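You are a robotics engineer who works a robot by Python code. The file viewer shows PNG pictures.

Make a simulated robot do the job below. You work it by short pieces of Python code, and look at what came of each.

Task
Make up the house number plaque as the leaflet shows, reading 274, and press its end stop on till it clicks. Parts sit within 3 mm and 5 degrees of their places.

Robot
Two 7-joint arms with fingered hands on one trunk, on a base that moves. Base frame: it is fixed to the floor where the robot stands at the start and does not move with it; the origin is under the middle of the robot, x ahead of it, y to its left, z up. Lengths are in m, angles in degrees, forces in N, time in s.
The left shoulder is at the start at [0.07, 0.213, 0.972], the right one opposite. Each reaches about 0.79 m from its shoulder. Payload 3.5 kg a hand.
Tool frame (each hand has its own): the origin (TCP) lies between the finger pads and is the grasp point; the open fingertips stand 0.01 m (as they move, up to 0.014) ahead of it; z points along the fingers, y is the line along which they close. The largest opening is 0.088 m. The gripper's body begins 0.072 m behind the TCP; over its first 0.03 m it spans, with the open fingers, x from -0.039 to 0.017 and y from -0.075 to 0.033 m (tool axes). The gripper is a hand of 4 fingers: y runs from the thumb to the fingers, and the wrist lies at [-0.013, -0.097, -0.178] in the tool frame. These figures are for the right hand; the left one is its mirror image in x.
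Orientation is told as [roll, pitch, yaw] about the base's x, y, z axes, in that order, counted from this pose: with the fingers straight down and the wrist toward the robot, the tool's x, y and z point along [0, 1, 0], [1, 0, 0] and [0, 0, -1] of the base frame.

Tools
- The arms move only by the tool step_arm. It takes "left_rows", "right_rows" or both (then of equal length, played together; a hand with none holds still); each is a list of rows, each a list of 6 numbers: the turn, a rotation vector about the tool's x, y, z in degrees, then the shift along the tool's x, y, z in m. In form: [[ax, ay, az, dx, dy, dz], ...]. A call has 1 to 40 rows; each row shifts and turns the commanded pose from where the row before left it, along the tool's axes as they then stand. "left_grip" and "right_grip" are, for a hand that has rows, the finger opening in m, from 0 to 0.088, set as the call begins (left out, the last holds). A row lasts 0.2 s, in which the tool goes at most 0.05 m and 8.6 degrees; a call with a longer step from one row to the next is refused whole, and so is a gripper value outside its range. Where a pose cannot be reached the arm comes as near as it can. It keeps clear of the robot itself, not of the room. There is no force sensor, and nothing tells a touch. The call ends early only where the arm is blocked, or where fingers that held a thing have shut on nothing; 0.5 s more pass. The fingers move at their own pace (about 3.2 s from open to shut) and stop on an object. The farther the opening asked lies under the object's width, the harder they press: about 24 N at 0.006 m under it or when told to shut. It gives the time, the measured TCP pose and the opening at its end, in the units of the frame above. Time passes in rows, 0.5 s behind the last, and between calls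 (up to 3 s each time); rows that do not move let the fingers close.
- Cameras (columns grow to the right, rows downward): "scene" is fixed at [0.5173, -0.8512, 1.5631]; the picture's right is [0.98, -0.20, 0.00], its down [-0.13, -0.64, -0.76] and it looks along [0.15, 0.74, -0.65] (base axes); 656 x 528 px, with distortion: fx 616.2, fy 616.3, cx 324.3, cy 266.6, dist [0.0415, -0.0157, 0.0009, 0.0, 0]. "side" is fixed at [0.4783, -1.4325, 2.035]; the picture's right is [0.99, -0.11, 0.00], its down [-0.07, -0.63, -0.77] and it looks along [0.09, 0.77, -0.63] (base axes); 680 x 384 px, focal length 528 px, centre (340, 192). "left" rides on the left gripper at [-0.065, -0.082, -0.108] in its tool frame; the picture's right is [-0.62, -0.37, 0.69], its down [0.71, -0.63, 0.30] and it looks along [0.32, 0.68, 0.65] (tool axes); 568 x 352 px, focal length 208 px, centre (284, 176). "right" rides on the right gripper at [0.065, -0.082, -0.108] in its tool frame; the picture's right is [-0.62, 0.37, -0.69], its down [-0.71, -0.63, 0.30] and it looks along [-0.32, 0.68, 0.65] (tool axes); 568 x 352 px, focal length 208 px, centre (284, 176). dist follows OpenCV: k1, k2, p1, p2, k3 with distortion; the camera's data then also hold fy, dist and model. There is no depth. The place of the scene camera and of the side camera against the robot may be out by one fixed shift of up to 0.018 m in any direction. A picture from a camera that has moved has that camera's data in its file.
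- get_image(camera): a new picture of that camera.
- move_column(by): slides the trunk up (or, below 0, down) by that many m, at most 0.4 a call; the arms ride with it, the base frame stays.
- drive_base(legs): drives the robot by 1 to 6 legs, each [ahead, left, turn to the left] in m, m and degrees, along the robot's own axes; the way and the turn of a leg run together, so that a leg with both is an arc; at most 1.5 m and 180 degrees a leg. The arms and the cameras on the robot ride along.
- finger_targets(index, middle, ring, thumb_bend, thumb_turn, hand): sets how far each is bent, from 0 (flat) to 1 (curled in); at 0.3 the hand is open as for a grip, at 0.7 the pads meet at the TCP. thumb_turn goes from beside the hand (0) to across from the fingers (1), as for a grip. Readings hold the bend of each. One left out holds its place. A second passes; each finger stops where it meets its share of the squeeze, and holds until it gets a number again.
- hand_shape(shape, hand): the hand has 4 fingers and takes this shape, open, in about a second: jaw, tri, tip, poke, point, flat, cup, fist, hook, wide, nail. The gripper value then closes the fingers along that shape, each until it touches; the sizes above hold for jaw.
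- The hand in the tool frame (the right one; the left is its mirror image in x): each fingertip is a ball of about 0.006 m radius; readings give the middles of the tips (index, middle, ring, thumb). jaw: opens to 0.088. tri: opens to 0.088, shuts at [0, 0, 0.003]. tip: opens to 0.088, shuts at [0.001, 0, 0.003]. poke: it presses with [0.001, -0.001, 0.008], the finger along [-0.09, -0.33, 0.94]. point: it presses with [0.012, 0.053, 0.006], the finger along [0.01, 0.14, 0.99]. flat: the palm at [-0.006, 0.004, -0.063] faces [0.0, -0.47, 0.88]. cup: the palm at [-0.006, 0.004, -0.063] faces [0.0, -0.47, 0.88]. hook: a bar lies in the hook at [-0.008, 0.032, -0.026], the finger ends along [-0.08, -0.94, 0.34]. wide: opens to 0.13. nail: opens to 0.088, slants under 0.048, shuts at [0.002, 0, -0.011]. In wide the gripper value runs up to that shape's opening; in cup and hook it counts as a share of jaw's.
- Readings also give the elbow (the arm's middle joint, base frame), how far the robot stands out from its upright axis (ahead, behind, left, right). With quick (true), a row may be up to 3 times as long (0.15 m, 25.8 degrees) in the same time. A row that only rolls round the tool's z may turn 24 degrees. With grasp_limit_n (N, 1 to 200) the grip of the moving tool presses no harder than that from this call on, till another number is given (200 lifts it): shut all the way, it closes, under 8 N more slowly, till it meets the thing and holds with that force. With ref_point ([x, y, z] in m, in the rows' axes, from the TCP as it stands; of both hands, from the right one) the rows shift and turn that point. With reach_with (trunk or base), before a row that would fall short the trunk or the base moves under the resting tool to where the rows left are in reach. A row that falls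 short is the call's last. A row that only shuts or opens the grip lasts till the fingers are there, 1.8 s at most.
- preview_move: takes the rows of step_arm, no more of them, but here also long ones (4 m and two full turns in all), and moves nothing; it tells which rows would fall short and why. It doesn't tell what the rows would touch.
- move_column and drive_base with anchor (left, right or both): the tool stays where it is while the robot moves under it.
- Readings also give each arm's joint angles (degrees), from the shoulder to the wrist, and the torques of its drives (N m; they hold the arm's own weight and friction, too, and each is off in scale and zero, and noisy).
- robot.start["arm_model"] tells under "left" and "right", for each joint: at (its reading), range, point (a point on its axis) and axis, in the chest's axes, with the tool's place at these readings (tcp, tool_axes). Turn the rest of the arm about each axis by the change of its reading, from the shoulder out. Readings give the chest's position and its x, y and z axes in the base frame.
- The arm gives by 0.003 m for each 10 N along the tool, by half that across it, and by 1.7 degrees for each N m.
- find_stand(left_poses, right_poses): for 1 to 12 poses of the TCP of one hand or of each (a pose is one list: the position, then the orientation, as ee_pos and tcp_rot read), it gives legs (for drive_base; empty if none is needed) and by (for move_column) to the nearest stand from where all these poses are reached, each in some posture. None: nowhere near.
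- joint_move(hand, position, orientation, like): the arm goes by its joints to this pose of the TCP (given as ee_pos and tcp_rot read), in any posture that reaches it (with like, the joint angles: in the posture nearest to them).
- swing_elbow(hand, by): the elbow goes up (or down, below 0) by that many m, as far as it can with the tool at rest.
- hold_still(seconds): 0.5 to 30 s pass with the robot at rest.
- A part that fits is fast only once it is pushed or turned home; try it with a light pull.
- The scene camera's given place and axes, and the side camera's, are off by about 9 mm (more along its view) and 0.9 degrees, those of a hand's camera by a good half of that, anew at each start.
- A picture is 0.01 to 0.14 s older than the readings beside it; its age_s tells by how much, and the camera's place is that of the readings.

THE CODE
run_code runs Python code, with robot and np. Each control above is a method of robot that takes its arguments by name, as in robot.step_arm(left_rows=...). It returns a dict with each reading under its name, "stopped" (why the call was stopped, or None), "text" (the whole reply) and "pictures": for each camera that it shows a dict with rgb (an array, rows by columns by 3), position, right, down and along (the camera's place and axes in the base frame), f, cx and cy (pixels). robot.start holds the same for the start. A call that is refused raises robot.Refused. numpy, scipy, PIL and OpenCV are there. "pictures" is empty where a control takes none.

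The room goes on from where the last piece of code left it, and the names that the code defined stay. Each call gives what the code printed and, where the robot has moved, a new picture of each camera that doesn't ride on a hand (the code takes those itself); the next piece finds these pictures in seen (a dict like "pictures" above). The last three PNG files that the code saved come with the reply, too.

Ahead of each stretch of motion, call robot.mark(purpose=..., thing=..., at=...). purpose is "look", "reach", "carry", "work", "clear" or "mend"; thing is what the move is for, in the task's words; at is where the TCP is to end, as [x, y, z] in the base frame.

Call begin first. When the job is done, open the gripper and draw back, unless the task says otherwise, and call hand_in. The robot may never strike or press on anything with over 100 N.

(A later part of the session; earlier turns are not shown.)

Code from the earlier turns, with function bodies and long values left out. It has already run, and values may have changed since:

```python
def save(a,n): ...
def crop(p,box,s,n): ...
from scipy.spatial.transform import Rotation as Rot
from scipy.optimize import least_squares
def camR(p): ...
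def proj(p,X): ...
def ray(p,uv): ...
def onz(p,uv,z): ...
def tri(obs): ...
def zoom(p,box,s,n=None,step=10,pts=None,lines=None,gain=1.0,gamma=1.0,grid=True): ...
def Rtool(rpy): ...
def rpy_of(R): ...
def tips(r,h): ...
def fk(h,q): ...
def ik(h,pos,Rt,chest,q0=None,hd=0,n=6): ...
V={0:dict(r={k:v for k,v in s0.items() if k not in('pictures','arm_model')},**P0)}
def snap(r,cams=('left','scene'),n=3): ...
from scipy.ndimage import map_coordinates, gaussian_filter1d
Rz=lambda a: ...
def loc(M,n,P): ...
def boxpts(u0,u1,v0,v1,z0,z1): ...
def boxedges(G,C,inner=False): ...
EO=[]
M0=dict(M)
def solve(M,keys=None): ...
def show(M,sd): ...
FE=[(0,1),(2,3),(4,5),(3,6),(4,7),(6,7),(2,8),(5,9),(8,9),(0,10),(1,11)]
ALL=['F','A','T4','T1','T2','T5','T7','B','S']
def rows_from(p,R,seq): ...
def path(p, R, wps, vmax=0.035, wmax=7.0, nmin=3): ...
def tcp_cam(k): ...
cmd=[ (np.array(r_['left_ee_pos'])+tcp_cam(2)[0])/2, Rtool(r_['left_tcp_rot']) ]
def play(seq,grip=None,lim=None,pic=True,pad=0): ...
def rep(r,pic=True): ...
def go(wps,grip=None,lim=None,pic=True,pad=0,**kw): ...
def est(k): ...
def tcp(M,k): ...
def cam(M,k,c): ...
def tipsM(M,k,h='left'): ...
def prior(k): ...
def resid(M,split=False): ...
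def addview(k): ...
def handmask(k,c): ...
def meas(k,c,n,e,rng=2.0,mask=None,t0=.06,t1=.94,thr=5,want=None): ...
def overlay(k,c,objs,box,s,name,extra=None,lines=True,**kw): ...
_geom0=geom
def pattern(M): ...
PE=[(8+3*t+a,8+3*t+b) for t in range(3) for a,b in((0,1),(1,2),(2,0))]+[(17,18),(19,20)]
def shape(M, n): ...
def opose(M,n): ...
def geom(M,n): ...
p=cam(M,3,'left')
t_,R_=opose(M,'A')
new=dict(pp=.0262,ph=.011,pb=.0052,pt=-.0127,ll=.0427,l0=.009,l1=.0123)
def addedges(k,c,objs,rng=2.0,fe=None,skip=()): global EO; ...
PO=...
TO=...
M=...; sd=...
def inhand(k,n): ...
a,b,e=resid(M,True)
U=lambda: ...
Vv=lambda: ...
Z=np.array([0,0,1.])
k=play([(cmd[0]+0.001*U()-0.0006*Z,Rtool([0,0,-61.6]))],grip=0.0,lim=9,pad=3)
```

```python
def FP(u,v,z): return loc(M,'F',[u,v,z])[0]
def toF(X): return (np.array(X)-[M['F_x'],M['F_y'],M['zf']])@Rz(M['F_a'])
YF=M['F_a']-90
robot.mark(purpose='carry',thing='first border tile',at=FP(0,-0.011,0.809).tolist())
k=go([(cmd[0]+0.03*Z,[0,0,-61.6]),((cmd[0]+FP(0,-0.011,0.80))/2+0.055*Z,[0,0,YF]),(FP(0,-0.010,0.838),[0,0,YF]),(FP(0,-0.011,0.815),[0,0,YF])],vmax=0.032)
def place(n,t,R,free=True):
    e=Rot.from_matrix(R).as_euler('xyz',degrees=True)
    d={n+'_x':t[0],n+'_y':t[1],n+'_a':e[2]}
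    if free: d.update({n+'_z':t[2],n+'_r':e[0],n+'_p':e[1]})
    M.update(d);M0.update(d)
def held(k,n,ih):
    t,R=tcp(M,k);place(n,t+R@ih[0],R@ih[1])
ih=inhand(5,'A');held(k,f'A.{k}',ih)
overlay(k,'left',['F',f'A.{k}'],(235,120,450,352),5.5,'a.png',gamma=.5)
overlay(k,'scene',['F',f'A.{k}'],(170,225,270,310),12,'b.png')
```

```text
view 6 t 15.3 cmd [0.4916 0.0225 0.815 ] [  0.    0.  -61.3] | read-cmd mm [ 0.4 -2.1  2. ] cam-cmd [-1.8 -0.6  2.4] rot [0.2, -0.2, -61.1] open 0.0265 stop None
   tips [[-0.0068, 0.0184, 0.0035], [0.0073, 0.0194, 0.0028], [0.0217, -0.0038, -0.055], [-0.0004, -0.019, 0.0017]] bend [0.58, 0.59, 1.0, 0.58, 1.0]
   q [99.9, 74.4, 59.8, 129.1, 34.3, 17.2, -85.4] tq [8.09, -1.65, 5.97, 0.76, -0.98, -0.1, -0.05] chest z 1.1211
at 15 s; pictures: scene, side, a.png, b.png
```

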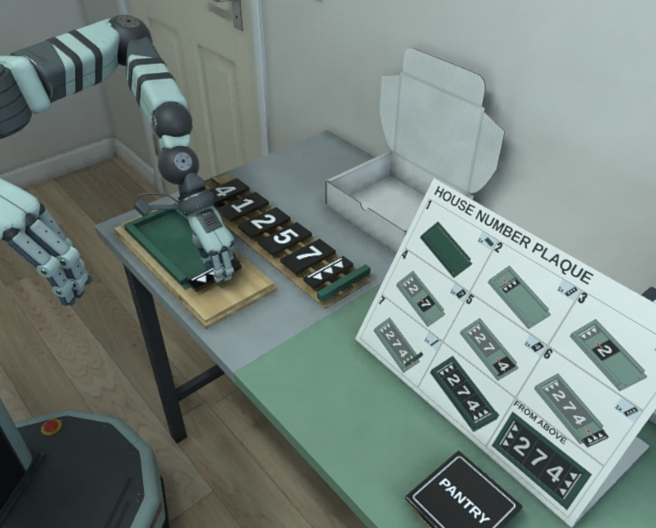

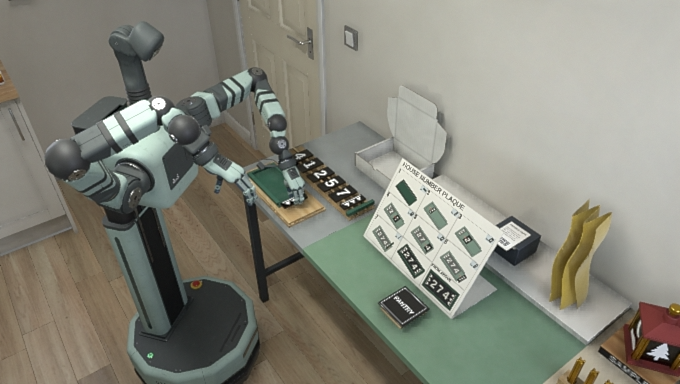

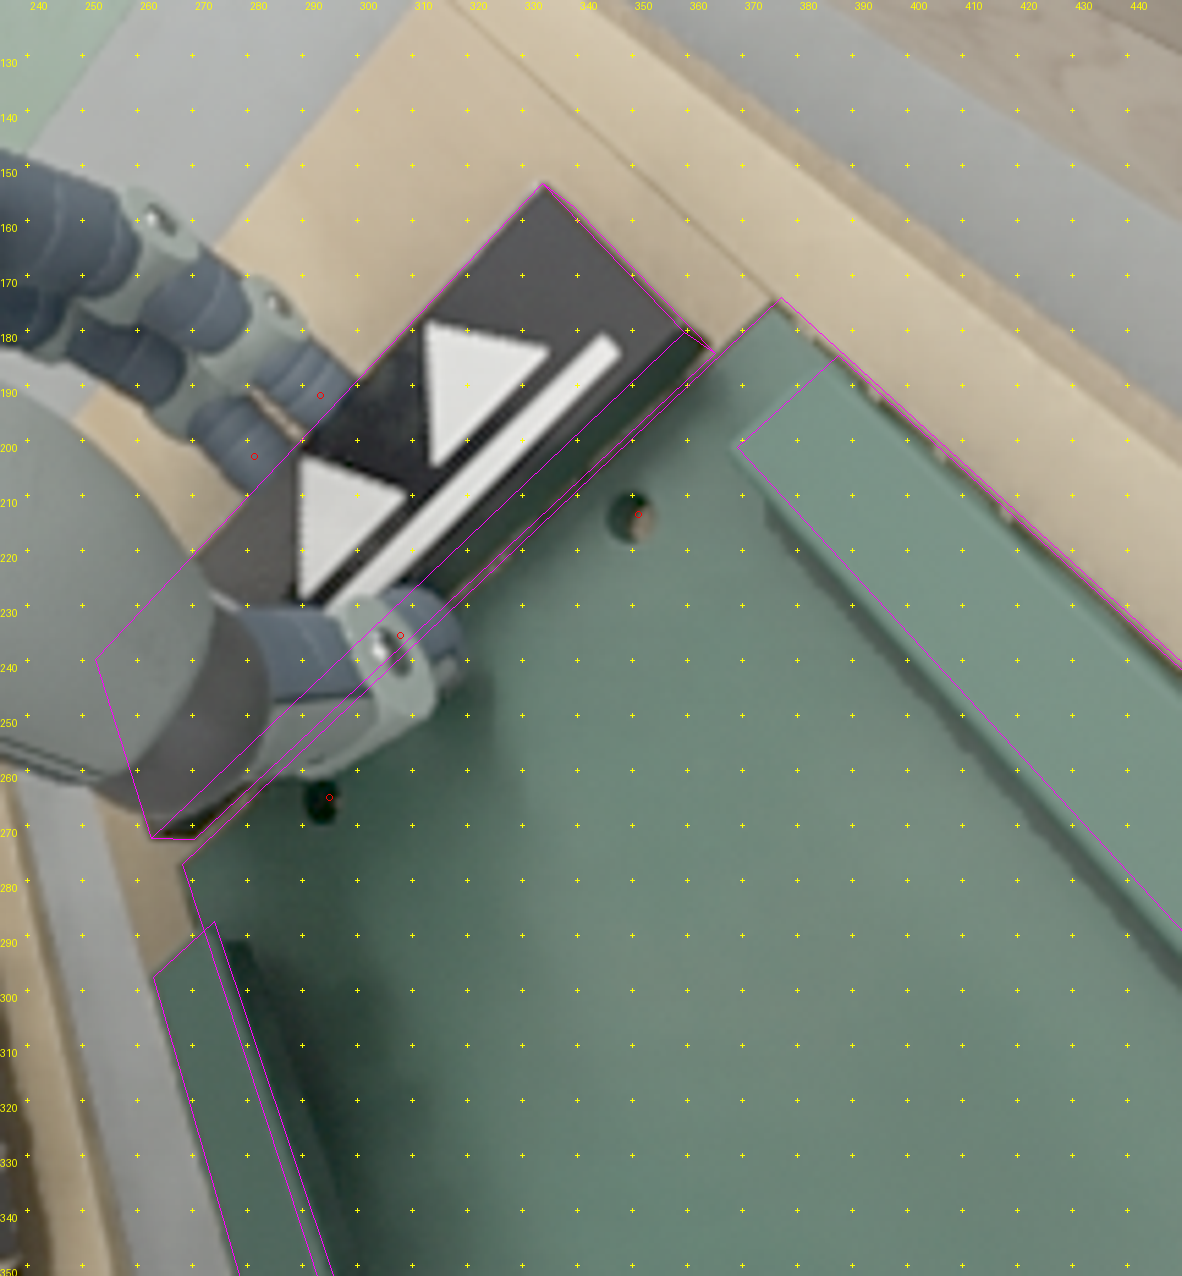

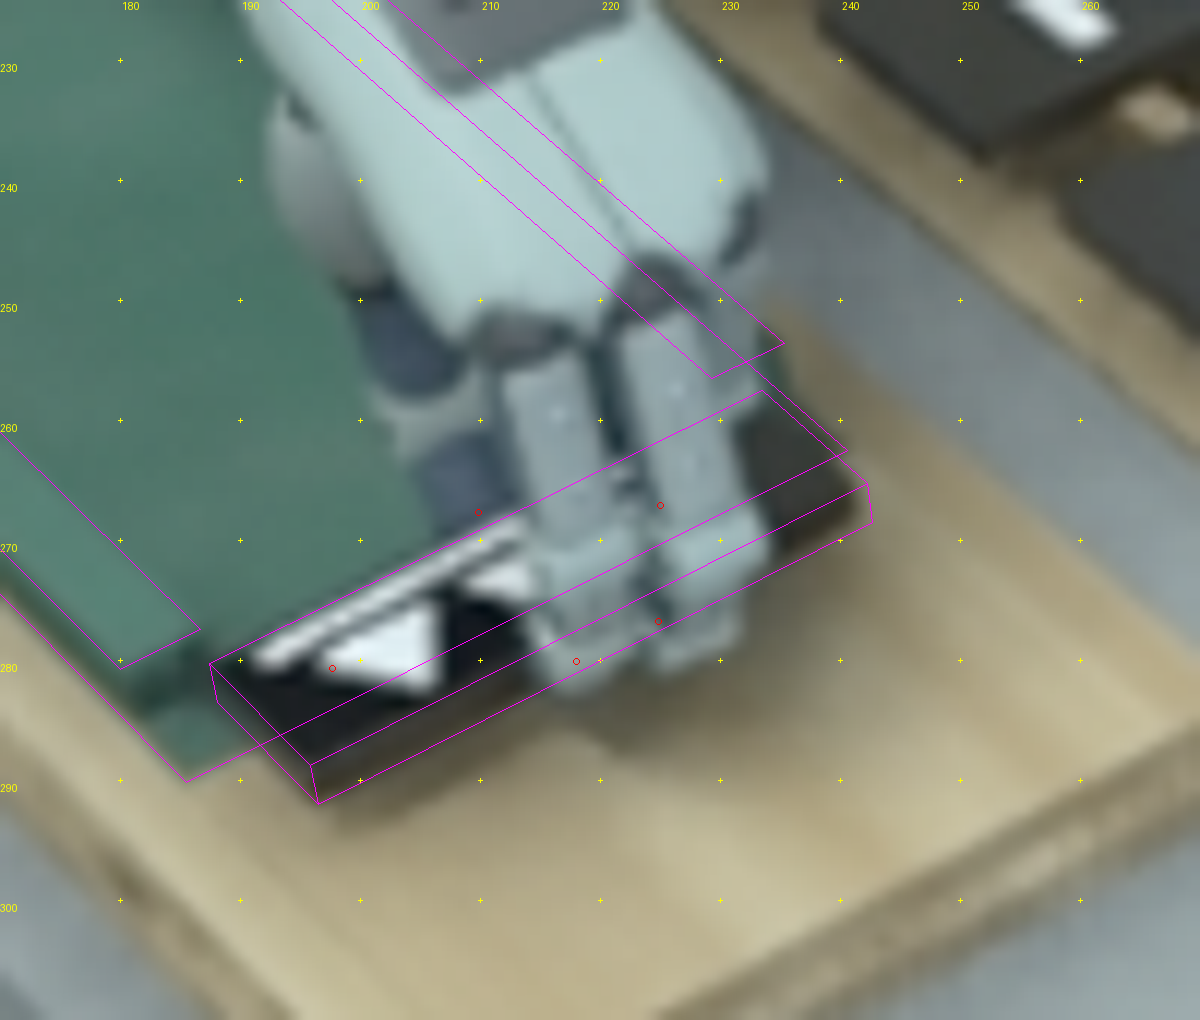

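```python
def hole(k,idx,uv0=None,add=True,sig=.25):
    global PO
    p=cam(M,k,'left');c=geom(M,'F')[idx] if uv0 is None else onz(p,uv0,M['zf']);img=p['rgb'].astype(float)
    for it in range(3):
        pts=[];rr=np.arange(.0018,.0052,.00008)
        for a in np.radians(np.arange(0,360,12)):
            X=c+rr[:,None]*[np.cos(a),np.sin(a),0];q=proj(p,X)-.5
            pr=np.array([map_coordinates(img[...,ch],[q[:,1],q[:,0]],order=1) for ch in range(3)])
            gr=pr[1]-pr[0];g=gaussian_filter1d(gr,5,order=1)*3+np.maximum(0,gaussian_filter1d(pr.mean(0),5,order=1))
            pts.append(X[np.argmax(g),:2])
        pts=np.array(pts);r=least_squares(lambda x:(np.linalg.norm(pts-x[:2],axis=1)-x[2])*1e3,[c[0],c[1],.0032],loss='cauchy',f_scale=.15,x_scale=1e-3)
        c=np.r_[r.x[:2],M['zf']]
    uv=proj(p,c)[0];print('hole',k,idx,uv,'r',round(r.x[2]*1e3,2),'mad',np.median(np.abs(r.fun)).round(2))
    if add:
        PO=[o for o in PO if o[:4]!=(k,'left','F',idx)]+[(k,'left','F',idx,uv,sig)]
    return uv
hole(0,12);hole(0,13);hole(2,12);hole(2,13)
addview(6);hole(6,12,(349.7,214));hole(6,13,(293.7,265.8),sig=.4)
vk=lambda k:[q for q in M if q.startswith(f'left_{k}_')]
ok_=lambda n:[q for q in M if q.startswith(n+'_')]
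M,sd=solve(M,vk(6));held(6,'A.6',ih)
_prior=prior
def prior(k): return .7 if k.endswith(('_r','_p')) else _prior(k)
for it in range(2):
    print(addedges(6,'left',['A.6','F'],fe=[(5,9),(4,5),(1,15)],skip=[('A.6',(2,6))]),addedges(6,'scene',['A.6']))
    M,sd=solve(M)
show(M,sd)
def rel(k,n):
    t,R=opose(M,n);e=Rot.from_matrix(Rz(M['F_a']).T@R).as_euler('xyz',degrees=True)
    print(n,'top centre in frame mm',(toF(t)*1e3).round(2),'rpy',e.round(2),'| in hand',(inhand(k,n)[0]*1e3).round(2),'| true-cmd',((tcp(M,k)[0]-V[k]['cmd'][0])*1e3).round(2),(rpy_of(tcp(M,k)[1])-rpy_of(V[k]['cmd'][1])).round(2))
    print('  tips',(toF(tipsM(M,k)[[0,1,3]])*1e3).round(1).tolist())
rel(6,'A.6')
overlay(6,'left',['F','A.6'],(235,120,450,352),5.5,'a.png',gamma=.5)
zoom(V[6]['left'],(240,250,330,340),12,'b.png',gamma=.45)
```

```text
hole 0 12 [481.5925 135.2201] r 3.11 mad 0.08
hole 0 13 [423.6386 132.9737] r 2.98 mad 0.08
hole 2 12 [406.9877 293.3452] r 3.28 mad 0.13
hole 2 13 [358.2214 284.5077] r 3.11 mad 0.11
hole 6 12 [349.8333 214.1618] r 3.22 mad 0.06
hole 6 13 [293.4134 265.5113] r 3.16 mad 0.15
cost 147.6184134535713 n 3346
14 4
cost 195.25617168828202 n 3662
14 4
cost 196.5663534718679 n 3667
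F_x 0.4866±0.0004; F_y 0.0323±0.0004; F_a 28.7573±0.1072; zf 0.7990±0.0006; W 0.1203±0.0004; Wi 0.0927±0.0008; v0 0.0155±0.0003; v1 0.2280±0.0007; v2 0.2385±0.0004; hr 0.0116±0.0002; hs 0.0597±0.0002; hv 0.0080±0.0002; zt 0.8026±0.0006; Lt 0.0992±0.0003; wt 0.0491±0.0002; wb 0.0294±0.0002; tt 0.0078±0.0002; Ls 0.1191±0.0009; ws 0.0140±0.0004; hS 0.0148±0.0004; A_x 0.4975±0.0006; A_y 0.3640±0.0006; A_a 27.7676±0.1980; T4_x 0.5275±0.0005; T4_y 0.3093±0.0005; T4_a 28.7739±0.2708; T1_x 0.5628±0.0005; T1_y 0.2448±0.0005; T1_a 28.7087±0.3259; T2_x 0.5999±0.0005; T2_y 0.1785±0.0005; T2_a 28.9183±0.3086; T5_x 0.6340±0.0006; T5_y 0.1175±0.0005; T5_a 29.1450±0.2678; T7_x 0.6695±0.0006; T7_y 0.0533±0.0005; T7_a 29.0833±0.2531; B_x 0.6990±0.0007; B_y 0.0001±0.0006; B_a 28.6998±0.2876; S_x 0.7204±0.0008; S_y -0.0385±0.0006; S_a 28.6959±0.2557; scene0 0.0061±0.0017; scene1 0.0005±0.0015; scene2 -0.0007±0.0024; scene3 0.0009±0.0014; scene4 -0.0024±0.0014; scene5 0.0029±0.0015; left0 -0.0034±0.0004; left1 0.0015±0.0005; left2 -0.0038±0.0005; left3 0.0100±0.0016; left4 0.0009±0.0018; left5 -0.0001±0.0015; right0 0.0027±0.0009; right1 -0.0074±0.0008; right2 0.0021±0.0010; right3 -0.0139±0.0022; right4 0.0001±0.0026; right5 0.0046±0.0018; bias_scene -0.1031±0.0551; bias_left -0.0742±0.0588; bias_right -0.1277±0.0735; pp 0.0261±0.0001; ph 0.0105±0.0002; pb 0.0044±0.0001; pt -0.0125±0.0003; ll 0.0427±0.0500; l0 0.0079±0.0002; l1 0.0116±0.0001; A.6_x 0.4903±0.0005; A.6_y 0.0211±0.0005; A.6_a 29.3618±0.3257; A.6_z 0.8142±0.0006; A.6_r -0.9062±0.5779; A.6_p -1.6765±0.3691
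A.6 top centre in frame mm [ -2.07 -11.6   15.13] rpy [-0.91 -1.68  0.6 ] | in hand [-0.36 -0.38  2.2 ] | true-cmd [-0.81 -1.59  1.37] [ 0.18 -0.16  0.21]
  tips [[-8.4, -30.4, 13.9], [5.7, -31.4, 14.6], [-2.2, 7.0, 15.6]]
at 15 s; pictures: a.png, b.png
```

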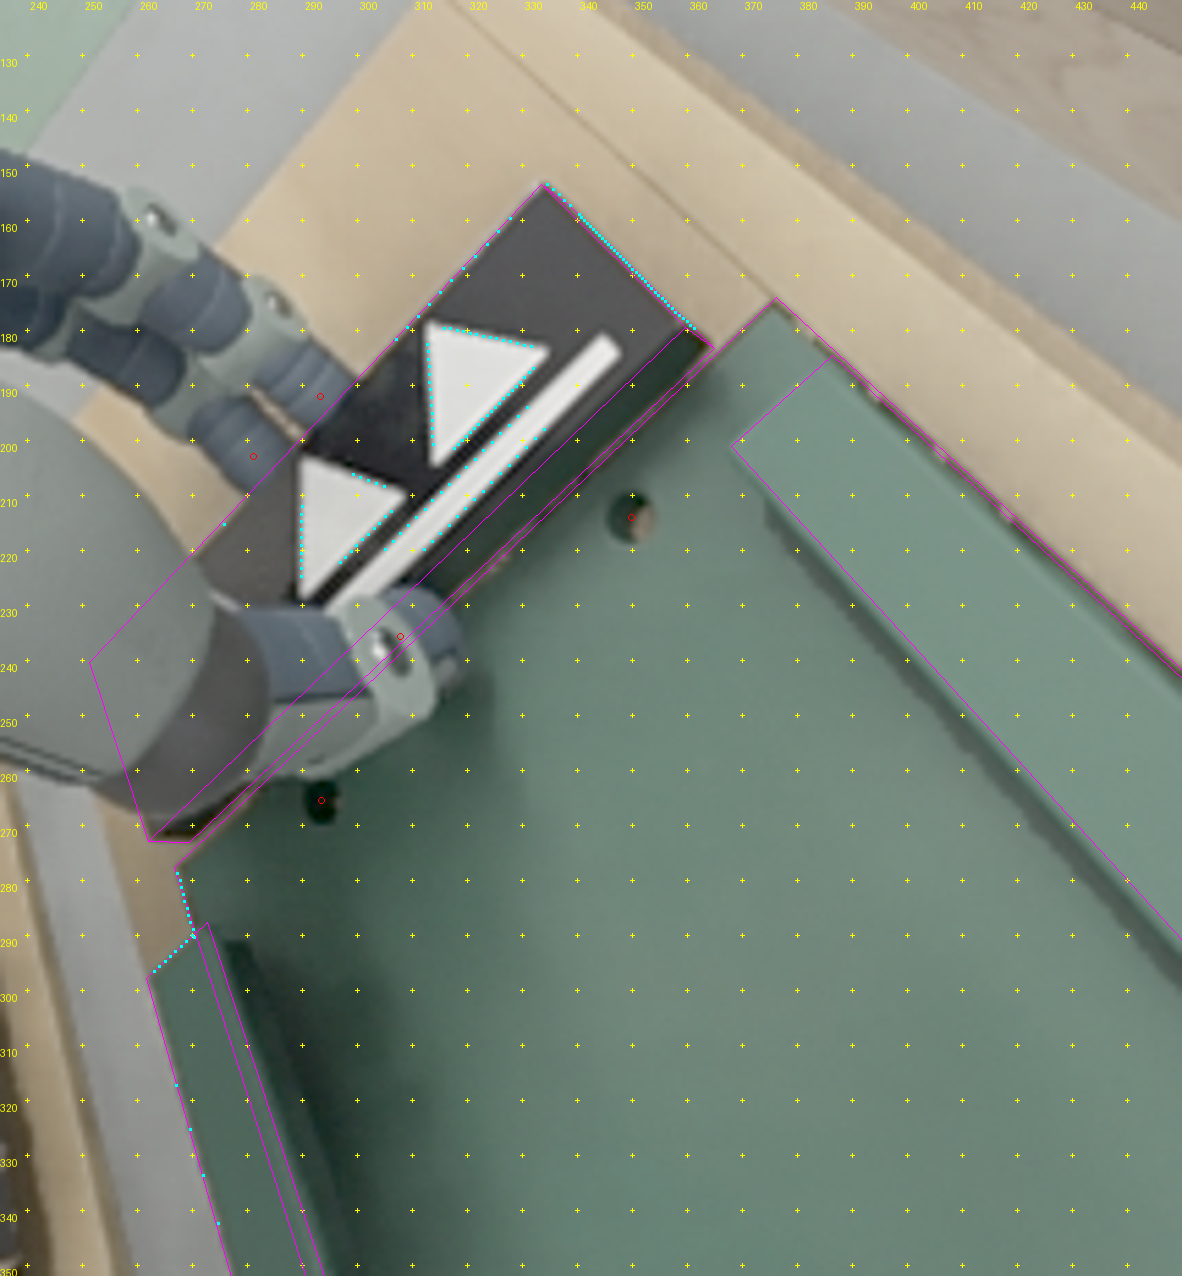

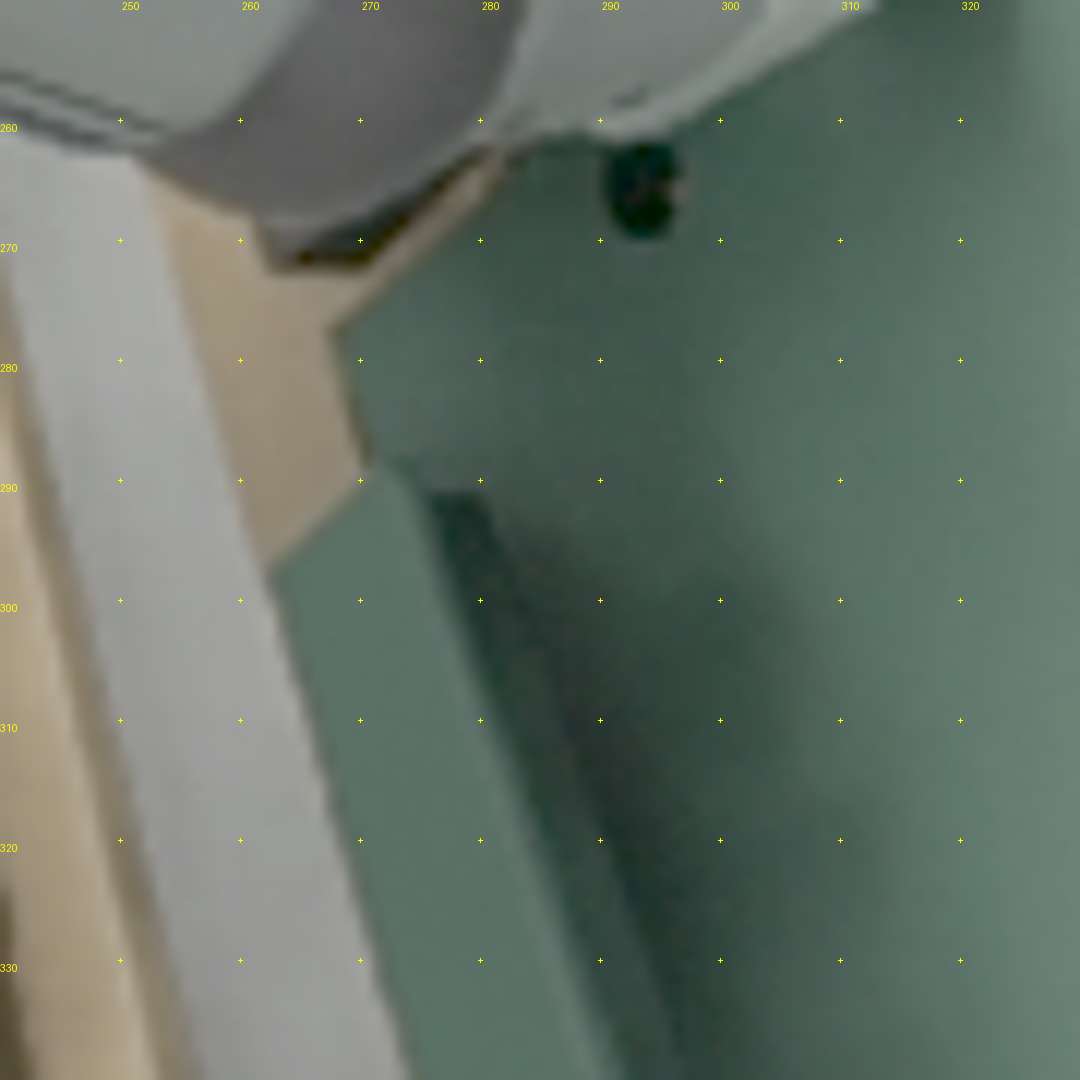

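```python
p=cam(M,6,'left')
print('wall foot',toF(onz(p,(280.3,291.2),M['zf']))*1e3,toF(onz(p,(297,338),M['zf']))*1e3)
print('lip',[ (h,(toF(onz(p,(275.3,291),M['zf']+h))*1e3).round(1)) for h in(.008,.009,.010)])
def aim(k,n,u,v,z,gain_rot=1.0,flip=False,level=1.0):
    # commanded pose that brings the top centre of n to (u,v,z) in the frame, square to it
    t,R=opose(M,n);Rd=Rz(M['F_a']+(180 if flip else 0))
    w=Rot.from_matrix(Rd@R.T).as_rotvec()*[level,level,gain_rot];dR=Rot.from_rotvec(w).as_matrix()
    tp,Rp=tcp(M,k);c0,R0_=V[k]['cmd']
    return c0+(FP(u,v,M['zf']+z)+dR@(tp-t))-tp, rpy_of(dR@R0_)
w=aim(6,'A.6',0,-0.003,0.0080,level=.7);print(w)
k=go([w],vmax=0.008)
def track(k,n,prev,scene=True,holes=(12,13),fe=[(5,9),(4,5),(1,15)],skip=(),rng=2.):
    # refit the view and the held part
    ih=inhand(*prev);addview(k)
    d=tcp(M,prev[0])[0]-V[prev[0]]['cmd'][0]+V[k]['cmd'][0]-est(k)[0]
    for i in range(3): M[f'left_{k}_{i}']=d[i]*.6;M0[f'left_{k}_{i}']=d[i]*.5
    for h in holes: hole(k,h,sig=.25 if h==12 else .4)
    addedges(k,'left',['F'],fe=fe,rng=2.5)
    m,_=solve(M,vk(k));M.update(m);held(k,n,ih)
    for it in range(2):
        addedges(k,'left',[n,'F'],fe=fe,skip=skip,rng=rng)
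        if scene: addedges(k,'scene',[n])
        m,sd=solve(M,vk(k)+ok_(n));M.update(m)
    rel(k,n)
track(k,f'A.{k}',(6,'A.6'),holes=())
overlay(k,'left',['F',f'A.{k}'],(235,120,450,352),5.5,'a.png',gamma=.5)
overlay(k,'scene',['F',f'A.{k}'],(170,225,270,310),12,'b.png')
```

```text
wall foot [50.9395 16.0856  0.    ] [50.7542 47.1329  0.    ]
lip [(0.008, array([48.3, 17. ,  8. ])), (0.009, array([47.3, 17.5,  9. ])), (0.01, array([46.4, 17.9, 10. ]))]
(array([0.4893, 0.0311, 0.8079]), array([ -1.1804,   0.6214, -61.8678]))
view 7 t 16.4 cmd [0.4893 0.0311 0.8079] [ -1.2   0.6 -61.9] | read-cmd mm [ 0.8 -0.1  0.3] cam-cmd [-0.1  0.1  1.2] rot [-1.4, 0.6, -61.7] open 0.0265 stop None
   tips [[-0.0068, 0.0184, 0.0035], [0.0073, 0.0194, 0.0028], [0.0217, -0.0038, -0.055], [-0.0004, -0.019, 0.0017]] bend [0.58, 0.59, 1.0, 0.58, 1.0]
   q [99.5, 75.7, 59.1, 127.9, 33.8, 14.6, -87.2] tq [8.11, -1.39, 5.83, 1.3, -0.92, 0.04, 0.0] chest z 1.1211
cost 184.23530355958087 n 3579
cost 211.8834560380078 n 3792
cost 212.40166837129453 n 3792
A.7 top centre in frame mm [ 0.78 -3.03  7.94] rpy [-0.33 -0.31  0.12] | in hand [-0.41 -0.53  2.03] | true-cmd [ 0.   -1.35  1.12] [-0.13 -0.01  0.24]
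  tips [[-5.8, -21.9, 6.4], [8.3, -23.0, 6.8], [0.9, 15.4, 8.5]]
at 16 s; pictures: scene, side, a.png, b.png
```

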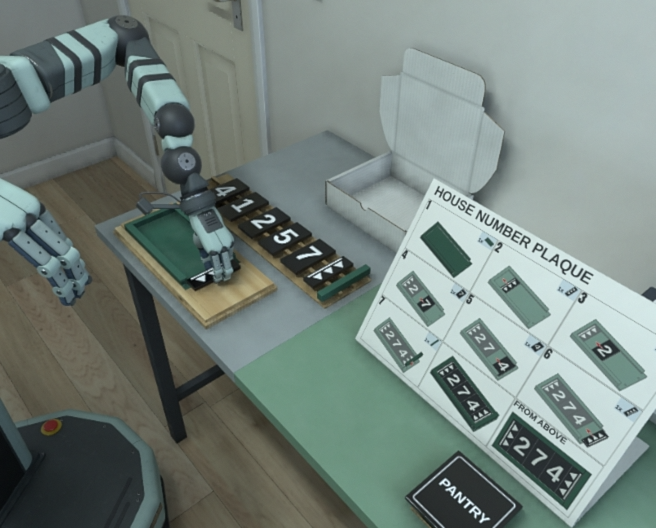

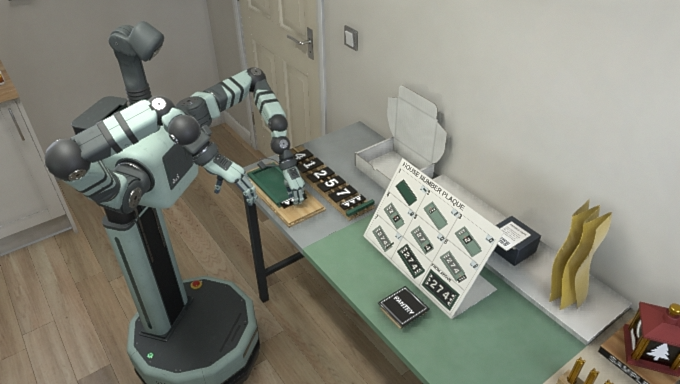

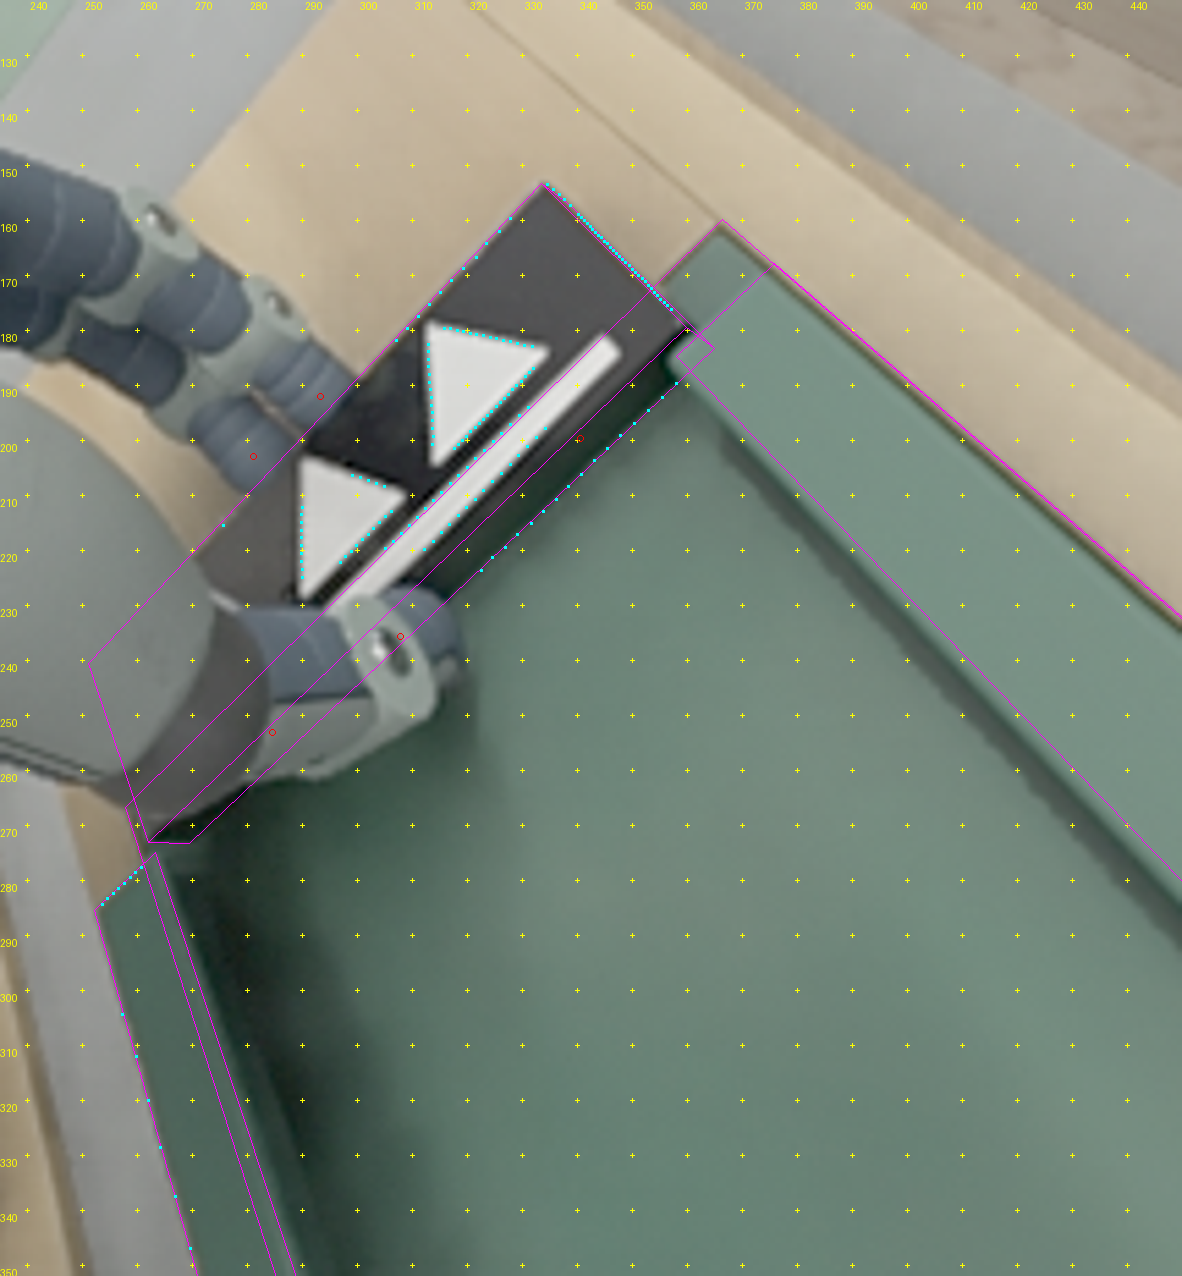

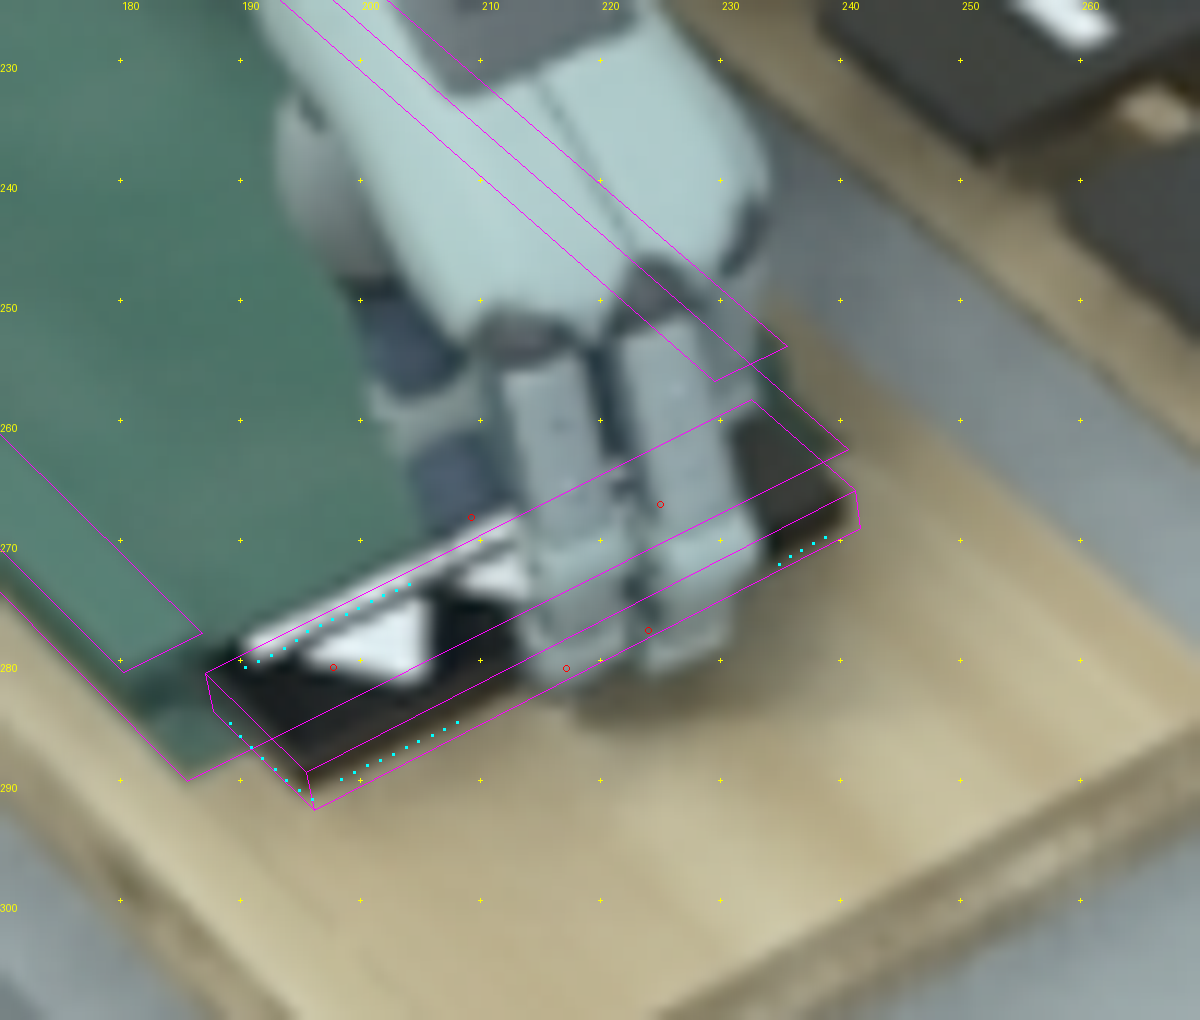

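```python
p=cam(M,2,'left');print(toF(onz(p,(331.8,214.8),M['zf'])),toF(onz(p,(439,211.3),M['zf'])),toF(onz(p,(426.3,213),M['zf'])))
new=dict(ug=-.0603,vg=-.0003,vj=-.085,us=-.0604,uj=.0725);M.update(new);M0.update(new)
def geom(M,n):
    if n=='F':
        z=M['zf']
        return np.vstack([_geom0(M,n),loc(M,'F',[[M['ug'],0,z],[M['ug'],.09,z],[-.059,M['vg'],z],[-.05,M['vg'],z],[-.07,M['vj'],z],[.07,M['vj'],z],[M['us'],-.08,z],[M['us'],-.002,z],[M['uj'],-.08,z],[M['uj'],.012,z],[M['ug'],.23,z],[M['W']/2,.09,z+M['hr']],[-M['Wi']/2,.09,z+M['hr']]])])
    t,R=opose(M,n);return shape(M,n)@R.T+t
RIDGE={(16,17),(18,19),(22,23),(17,26)}
from scipy.stats import theilslopes
def meas(k,c,n,e,rng=2.0,mask=None,t0=.06,t1=.94,thr=5,want=None):
    p=cam(M,k,c);G=geom(M,n);i,j=e;ridge=n=='F' and e in RIDGE
    if n=='F': thr=1.2 if ridge or e in[(3,28),(28,6),(2,3)] else 4
    X=G[i]+np.linspace(t0,t1,40)[:,None]*(G[j]-G[i]);X=X[(X-p['position'])@p['along']>0.02]
    if len(X)<4: return None
    U=proj(p,X);d=U[-1]-U[0];Ln=np.linalg.norm(d)
    if Ln<6: return None
    d/=Ln;nn=np.array([-d[1],d[0]]);U=U[::max(1,int(40*1.5/Ln))]
    img=p['rgb'].astype(float);H,W=img.shape[:2];s=np.arange(-rng-2,rng+2.01,.125);pts=[];sg=[]
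    for u in U:
        if not(4<u[0]<W-4 and 4<u[1]<H-4): continue
        if mask is not None and mask[int(u[1]),int(u[0])]: continue
        pr=0
        for o in(-1,0,1):
            q=u+o*d+s[:,None]*nn-.5
            pr=pr+np.array([map_coordinates(img[...,ch],[q[:,1],q[:,0]],order=1) for ch in range(3)])/3
        g=gaussian_filter1d(pr,4,axis=1,order=1)*8;gm=np.linalg.norm(g,axis=0)/1.73
        if ridge: gm=np.gradient(gaussian_filter1d([.3,.59,.11]@pr,5,order=1))*64;g=0*g
        if want is not None:
            out=np.sign(nn@(u-proj(p,G[:8].mean(0))[0]));gm=np.maximum(0,g.mean(0)*out*want)
        ok=np.abs(s)<=rng;a=np.argmax(gm*ok)
        if gm[a]<thr or abs(s[a])>rng-.1: continue
        pts.append(u+s[a]*nn);sg.append(np.sign(g[:,a].mean()))
    if len(pts)<4: return None
    pts=np.array(pts);x=pts@d;y=pts@nn
    b,a0,_,_=theilslopes(y,x,method='joint');ok=np.abs(y-a0-b*x)<.4
    if ok.sum()<4 or ok.mean()<.55: return None
    return (k,c,n,e,pts[ok],np.median(np.array(sg)[ok]))
FE=FE+[(20,21),(22,23),(24,25)]
FE6=[(5,27),(4,5),(16,17),(18,19),(20,21),(22,23),(24,25),(3,28)]
sk=lambda n:[(n,(3,7))]
addedges(2,'left',['F'],fe=[(0,1),(5,9),(20,21),(22,23),(24,25)])
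addedges(0,'left',['F'],fe=[(0,1),(5,9),(8,9),(20,21),(22,23),(24,25),(6,7)])
for it in range(2):
    print(addedges(6,'left',['A.6','F'],fe=FE6+[(1,15)],skip=[('A.6',(2,6))]),addedges(6,'scene',['A.6'],skip=sk('A.6')),addedges(7,'left',['A.7','F'],fe=FE6,rng=2.5),addedges(7,'scene',['A.7'],skip=sk('A.7')))
    if it==0: PO+=[(6,'left','A.6',7,np.array((262.4,272.5)),.4),(6,'left','A.6',6,np.array((270.2,272.3)),.4),(7,'left','A.7',7,np.array((262.4,272.5)),.4)]
    M,sd=solve(M)
show(M,sd);rel(6,'A.6');rel(7,'A.7')
def eres(k):
    a,b,e=resid(M,True)
    print([(o[1][0],o[2],o[3],round(float(x.mean()*.25*np.sqrt(max(1,len(x)/2))),2)) for o,x in zip(EO,e) if o[0]==k])
eres(6);eres(7)
overlay(7,'left',['F','A.7'],(200,60,450,352),4.5,'a.png',gamma=.5)
overlay(7,'scene',['F','A.7'],(170,225,270,310),12,'b.png')
```

```text
[ 0.0727 -0.0898  0.    ] [-0.0735 -0.0861  0.    ] [-0.0605 -0.0849  0.    ]
20 3 20 2
cost 192.09735717115893 n 4443
20 2 20 2
cost 181.62387989978725 n 4455
F_x 0.4867±0.0004; F_y 0.0323±0.0004; F_a 28.8584±0.0978; zf 0.7989±0.0005; W 0.1206±0.0004; Wi 0.0921±0.0003; v0 0.0157±0.0003; v1 0.2272±0.0004; v2 0.2384±0.0004; hr 0.0117±0.0002; hs 0.0598±0.0002; hv 0.0081±0.0002; zt 0.8027±0.0006; Lt 0.0990±0.0002; wt 0.0490±0.0002; wb 0.0293±0.0002; tt 0.0080±0.0002; Ls 0.1190±0.0009; ws 0.0140±0.0004; hS 0.0149±0.0004; A_x 0.4974±0.0006; A_y 0.3641±0.0005; A_a 27.7920±0.1960; T4_x 0.5275±0.0005; T4_y 0.3094±0.0005; T4_a 28.7687±0.2688; T1_x 0.5628±0.0005; T1_y 0.2449±0.0005; T1_a 28.7628±0.3214; T2_x 0.5999±0.0005; T2_y 0.1786±0.0005; T2_a 28.9618±0.3065; T5_x 0.6340±0.0005; T5_y 0.1176±0.0005; T5_a 29.1652±0.2653; T7_x 0.6696±0.0006; T7_y 0.0534±0.0005; T7_a 29.1108±0.2517; B_x 0.6991±0.0007; B_y 0.0002±0.0005; B_a 28.7316±0.2867; S_x 0.7206±0.0008; S_y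 -0.0384±0.0006; S_a 28.7588±0.2541; scene0 0.0063±0.0017; scene1 0.0014±0.0015; scene2 -0.0006±0.0022; scene3 0.0017±0.0014; scene4 -0.0024±0.0014; scene5 0.0019±0.0014; left0 -0.0034±0.0004; left1 0.0013±0.0004; left2 -0.0040±0.0005; left3 0.0090±0.0015; left4 0.0005±0.0017; left5 0.0000±0.0014; right0 0.0027±0.0009; right1 -0.0072±0.0008; right2 0.0023±0.0010; right3 -0.0132±0.0021; right4 -0.0000±0.0026; right5 0.0047±0.0017; bias_scene -0.0579±0.0498; bias_left -0.0842±0.0484; bias_right -0.1156±0.0662; pp 0.0261±0.0001; ph 0.0104±0.0001; pb 0.0045±0.0001; pt -0.0124±0.0002; ll 0.0427±0.0500; l0 0.0079±0.0001; l1 0.0117±0.0001; A.6_x 0.4897±0.0005; A.6_y 0.0215±0.0004; A.6_a 28.7031±0.2530; A.6_z 0.8149±0.0006; A.6_r -0.1526±0.4823; A.6_p -0.6837±0.2911; A.7_x 0.4879±0.0004; A.7_y 0.0303±0.0004; A.7_a 28.3704±0.2625; A.7_z 0.8079±0.0006; A.7_r 0.4248±0.5313; A.7_p 0.5939±0.3259; ug -0.0601±0.0002; vg 0.0006±0.0002; vj -0.0876±0.0003; us -0.0605±0.0002; uj 0.0732±0.0002
A.6 top centre in frame mm [ -2.57 -10.92  16.01] rpy [-0.15 -0.68 -0.16] | in hand [-0.57 -0.63  1.74] | true-cmd [-1.08 -1.31  1.66] [ 0.18 -0.14  0.17]
  tips [[-8.8, -30.0, 14.3], [5.3, -30.9, 15.0], [-2.4, 7.4, 16.0]]
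A.7 top centre in frame mm [ 0.04 -2.26  9.04] rpy [ 0.42  0.59 -0.49] | in hand [-0.58 -0.69  1.65] | true-cmd [-0.62 -1.04  1.72] [-0.1   0.01  0.28]
  tips [[-6.4, -21.3, 7.1], [7.7, -22.4, 7.5], [0.4, 16.0, 9.2]]
[('l', 'A.6', (0, 1), 0.23), ('l', 'A.6', (0, 2), 0.13), ('l', 'A.6', (1, 5), -0.12), ('l', 'A.6', (8, 9), 0.06), ('l', 'A.6', (9, 10), 0.01), ('l', 'A.6', (10, 8), 0.03), ('l', 'A.6', (11, 12), -0.01), ('l', 'A.6', (12, 13), -0.07), ('l', 'A.6', (13, 11), 0.07), ('l', 'A.6', (17, 18), 0.05), ('l', 'A.6', (19, 20), 0.03), ('l', 'F', (5, 27), -0.1), ('l', 'F', (4, 5), 0.07), ('l', 'F', (16, 17), -0.02), ('l', 'F', (18, 19), 0.02), ('l', 'F', (20, 21), 0.08), ('l', 'F', (22, 23), 0.06), ('l', 'F', (24, 25), -0.09), ('l', 'F', (3, 28), 0.0), ('l', 'F', (1, 15), 0.24), ('s', 'A.6', (0, 2), -0.04), ('s', 'A.6', (0, 4), -0.06)]
[('l', 'A.7', (0, 1), 0.31), ('l', 'A.7', (0, 2), 0.21), ('l', 'A.7', (1, 5), -0.17), ('l', 'A.7', (2, 6), 0.07), ('l', 'A.7', (8, 9), 0.05), ('l', 'A.7', (9, 10), 0.04), ('l', 'A.7', (10, 8), 0.07), ('l', 'A.7', (11, 12), -0.01), ('l', 'A.7', (12, 13), -0.01), ('l', 'A.7', (13, 11), 0.04), ('l', 'A.7', (17, 18), 0.06), ('l', 'A.7', (19, 20), 0.01), ('l', 'F', (5, 27), 0.07), ('l', 'F', (4, 5), -0.05), ('l', 'F', (16, 17), 0.06), ('l', 'F', (18, 19), -0.02), ('l', 'F', (20, 21), 0.08), ('l', 'F', (22, 23), -0.04), ('l', 'F', (24, 25), -0.1), ('l', 'F', (3, 28), -0.0), ('s', 'A.7', (0, 2), 0.03), ('s', 'A.7', (0, 4), -0.1)]
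at 16 s; pictures: a.png, b.png
```

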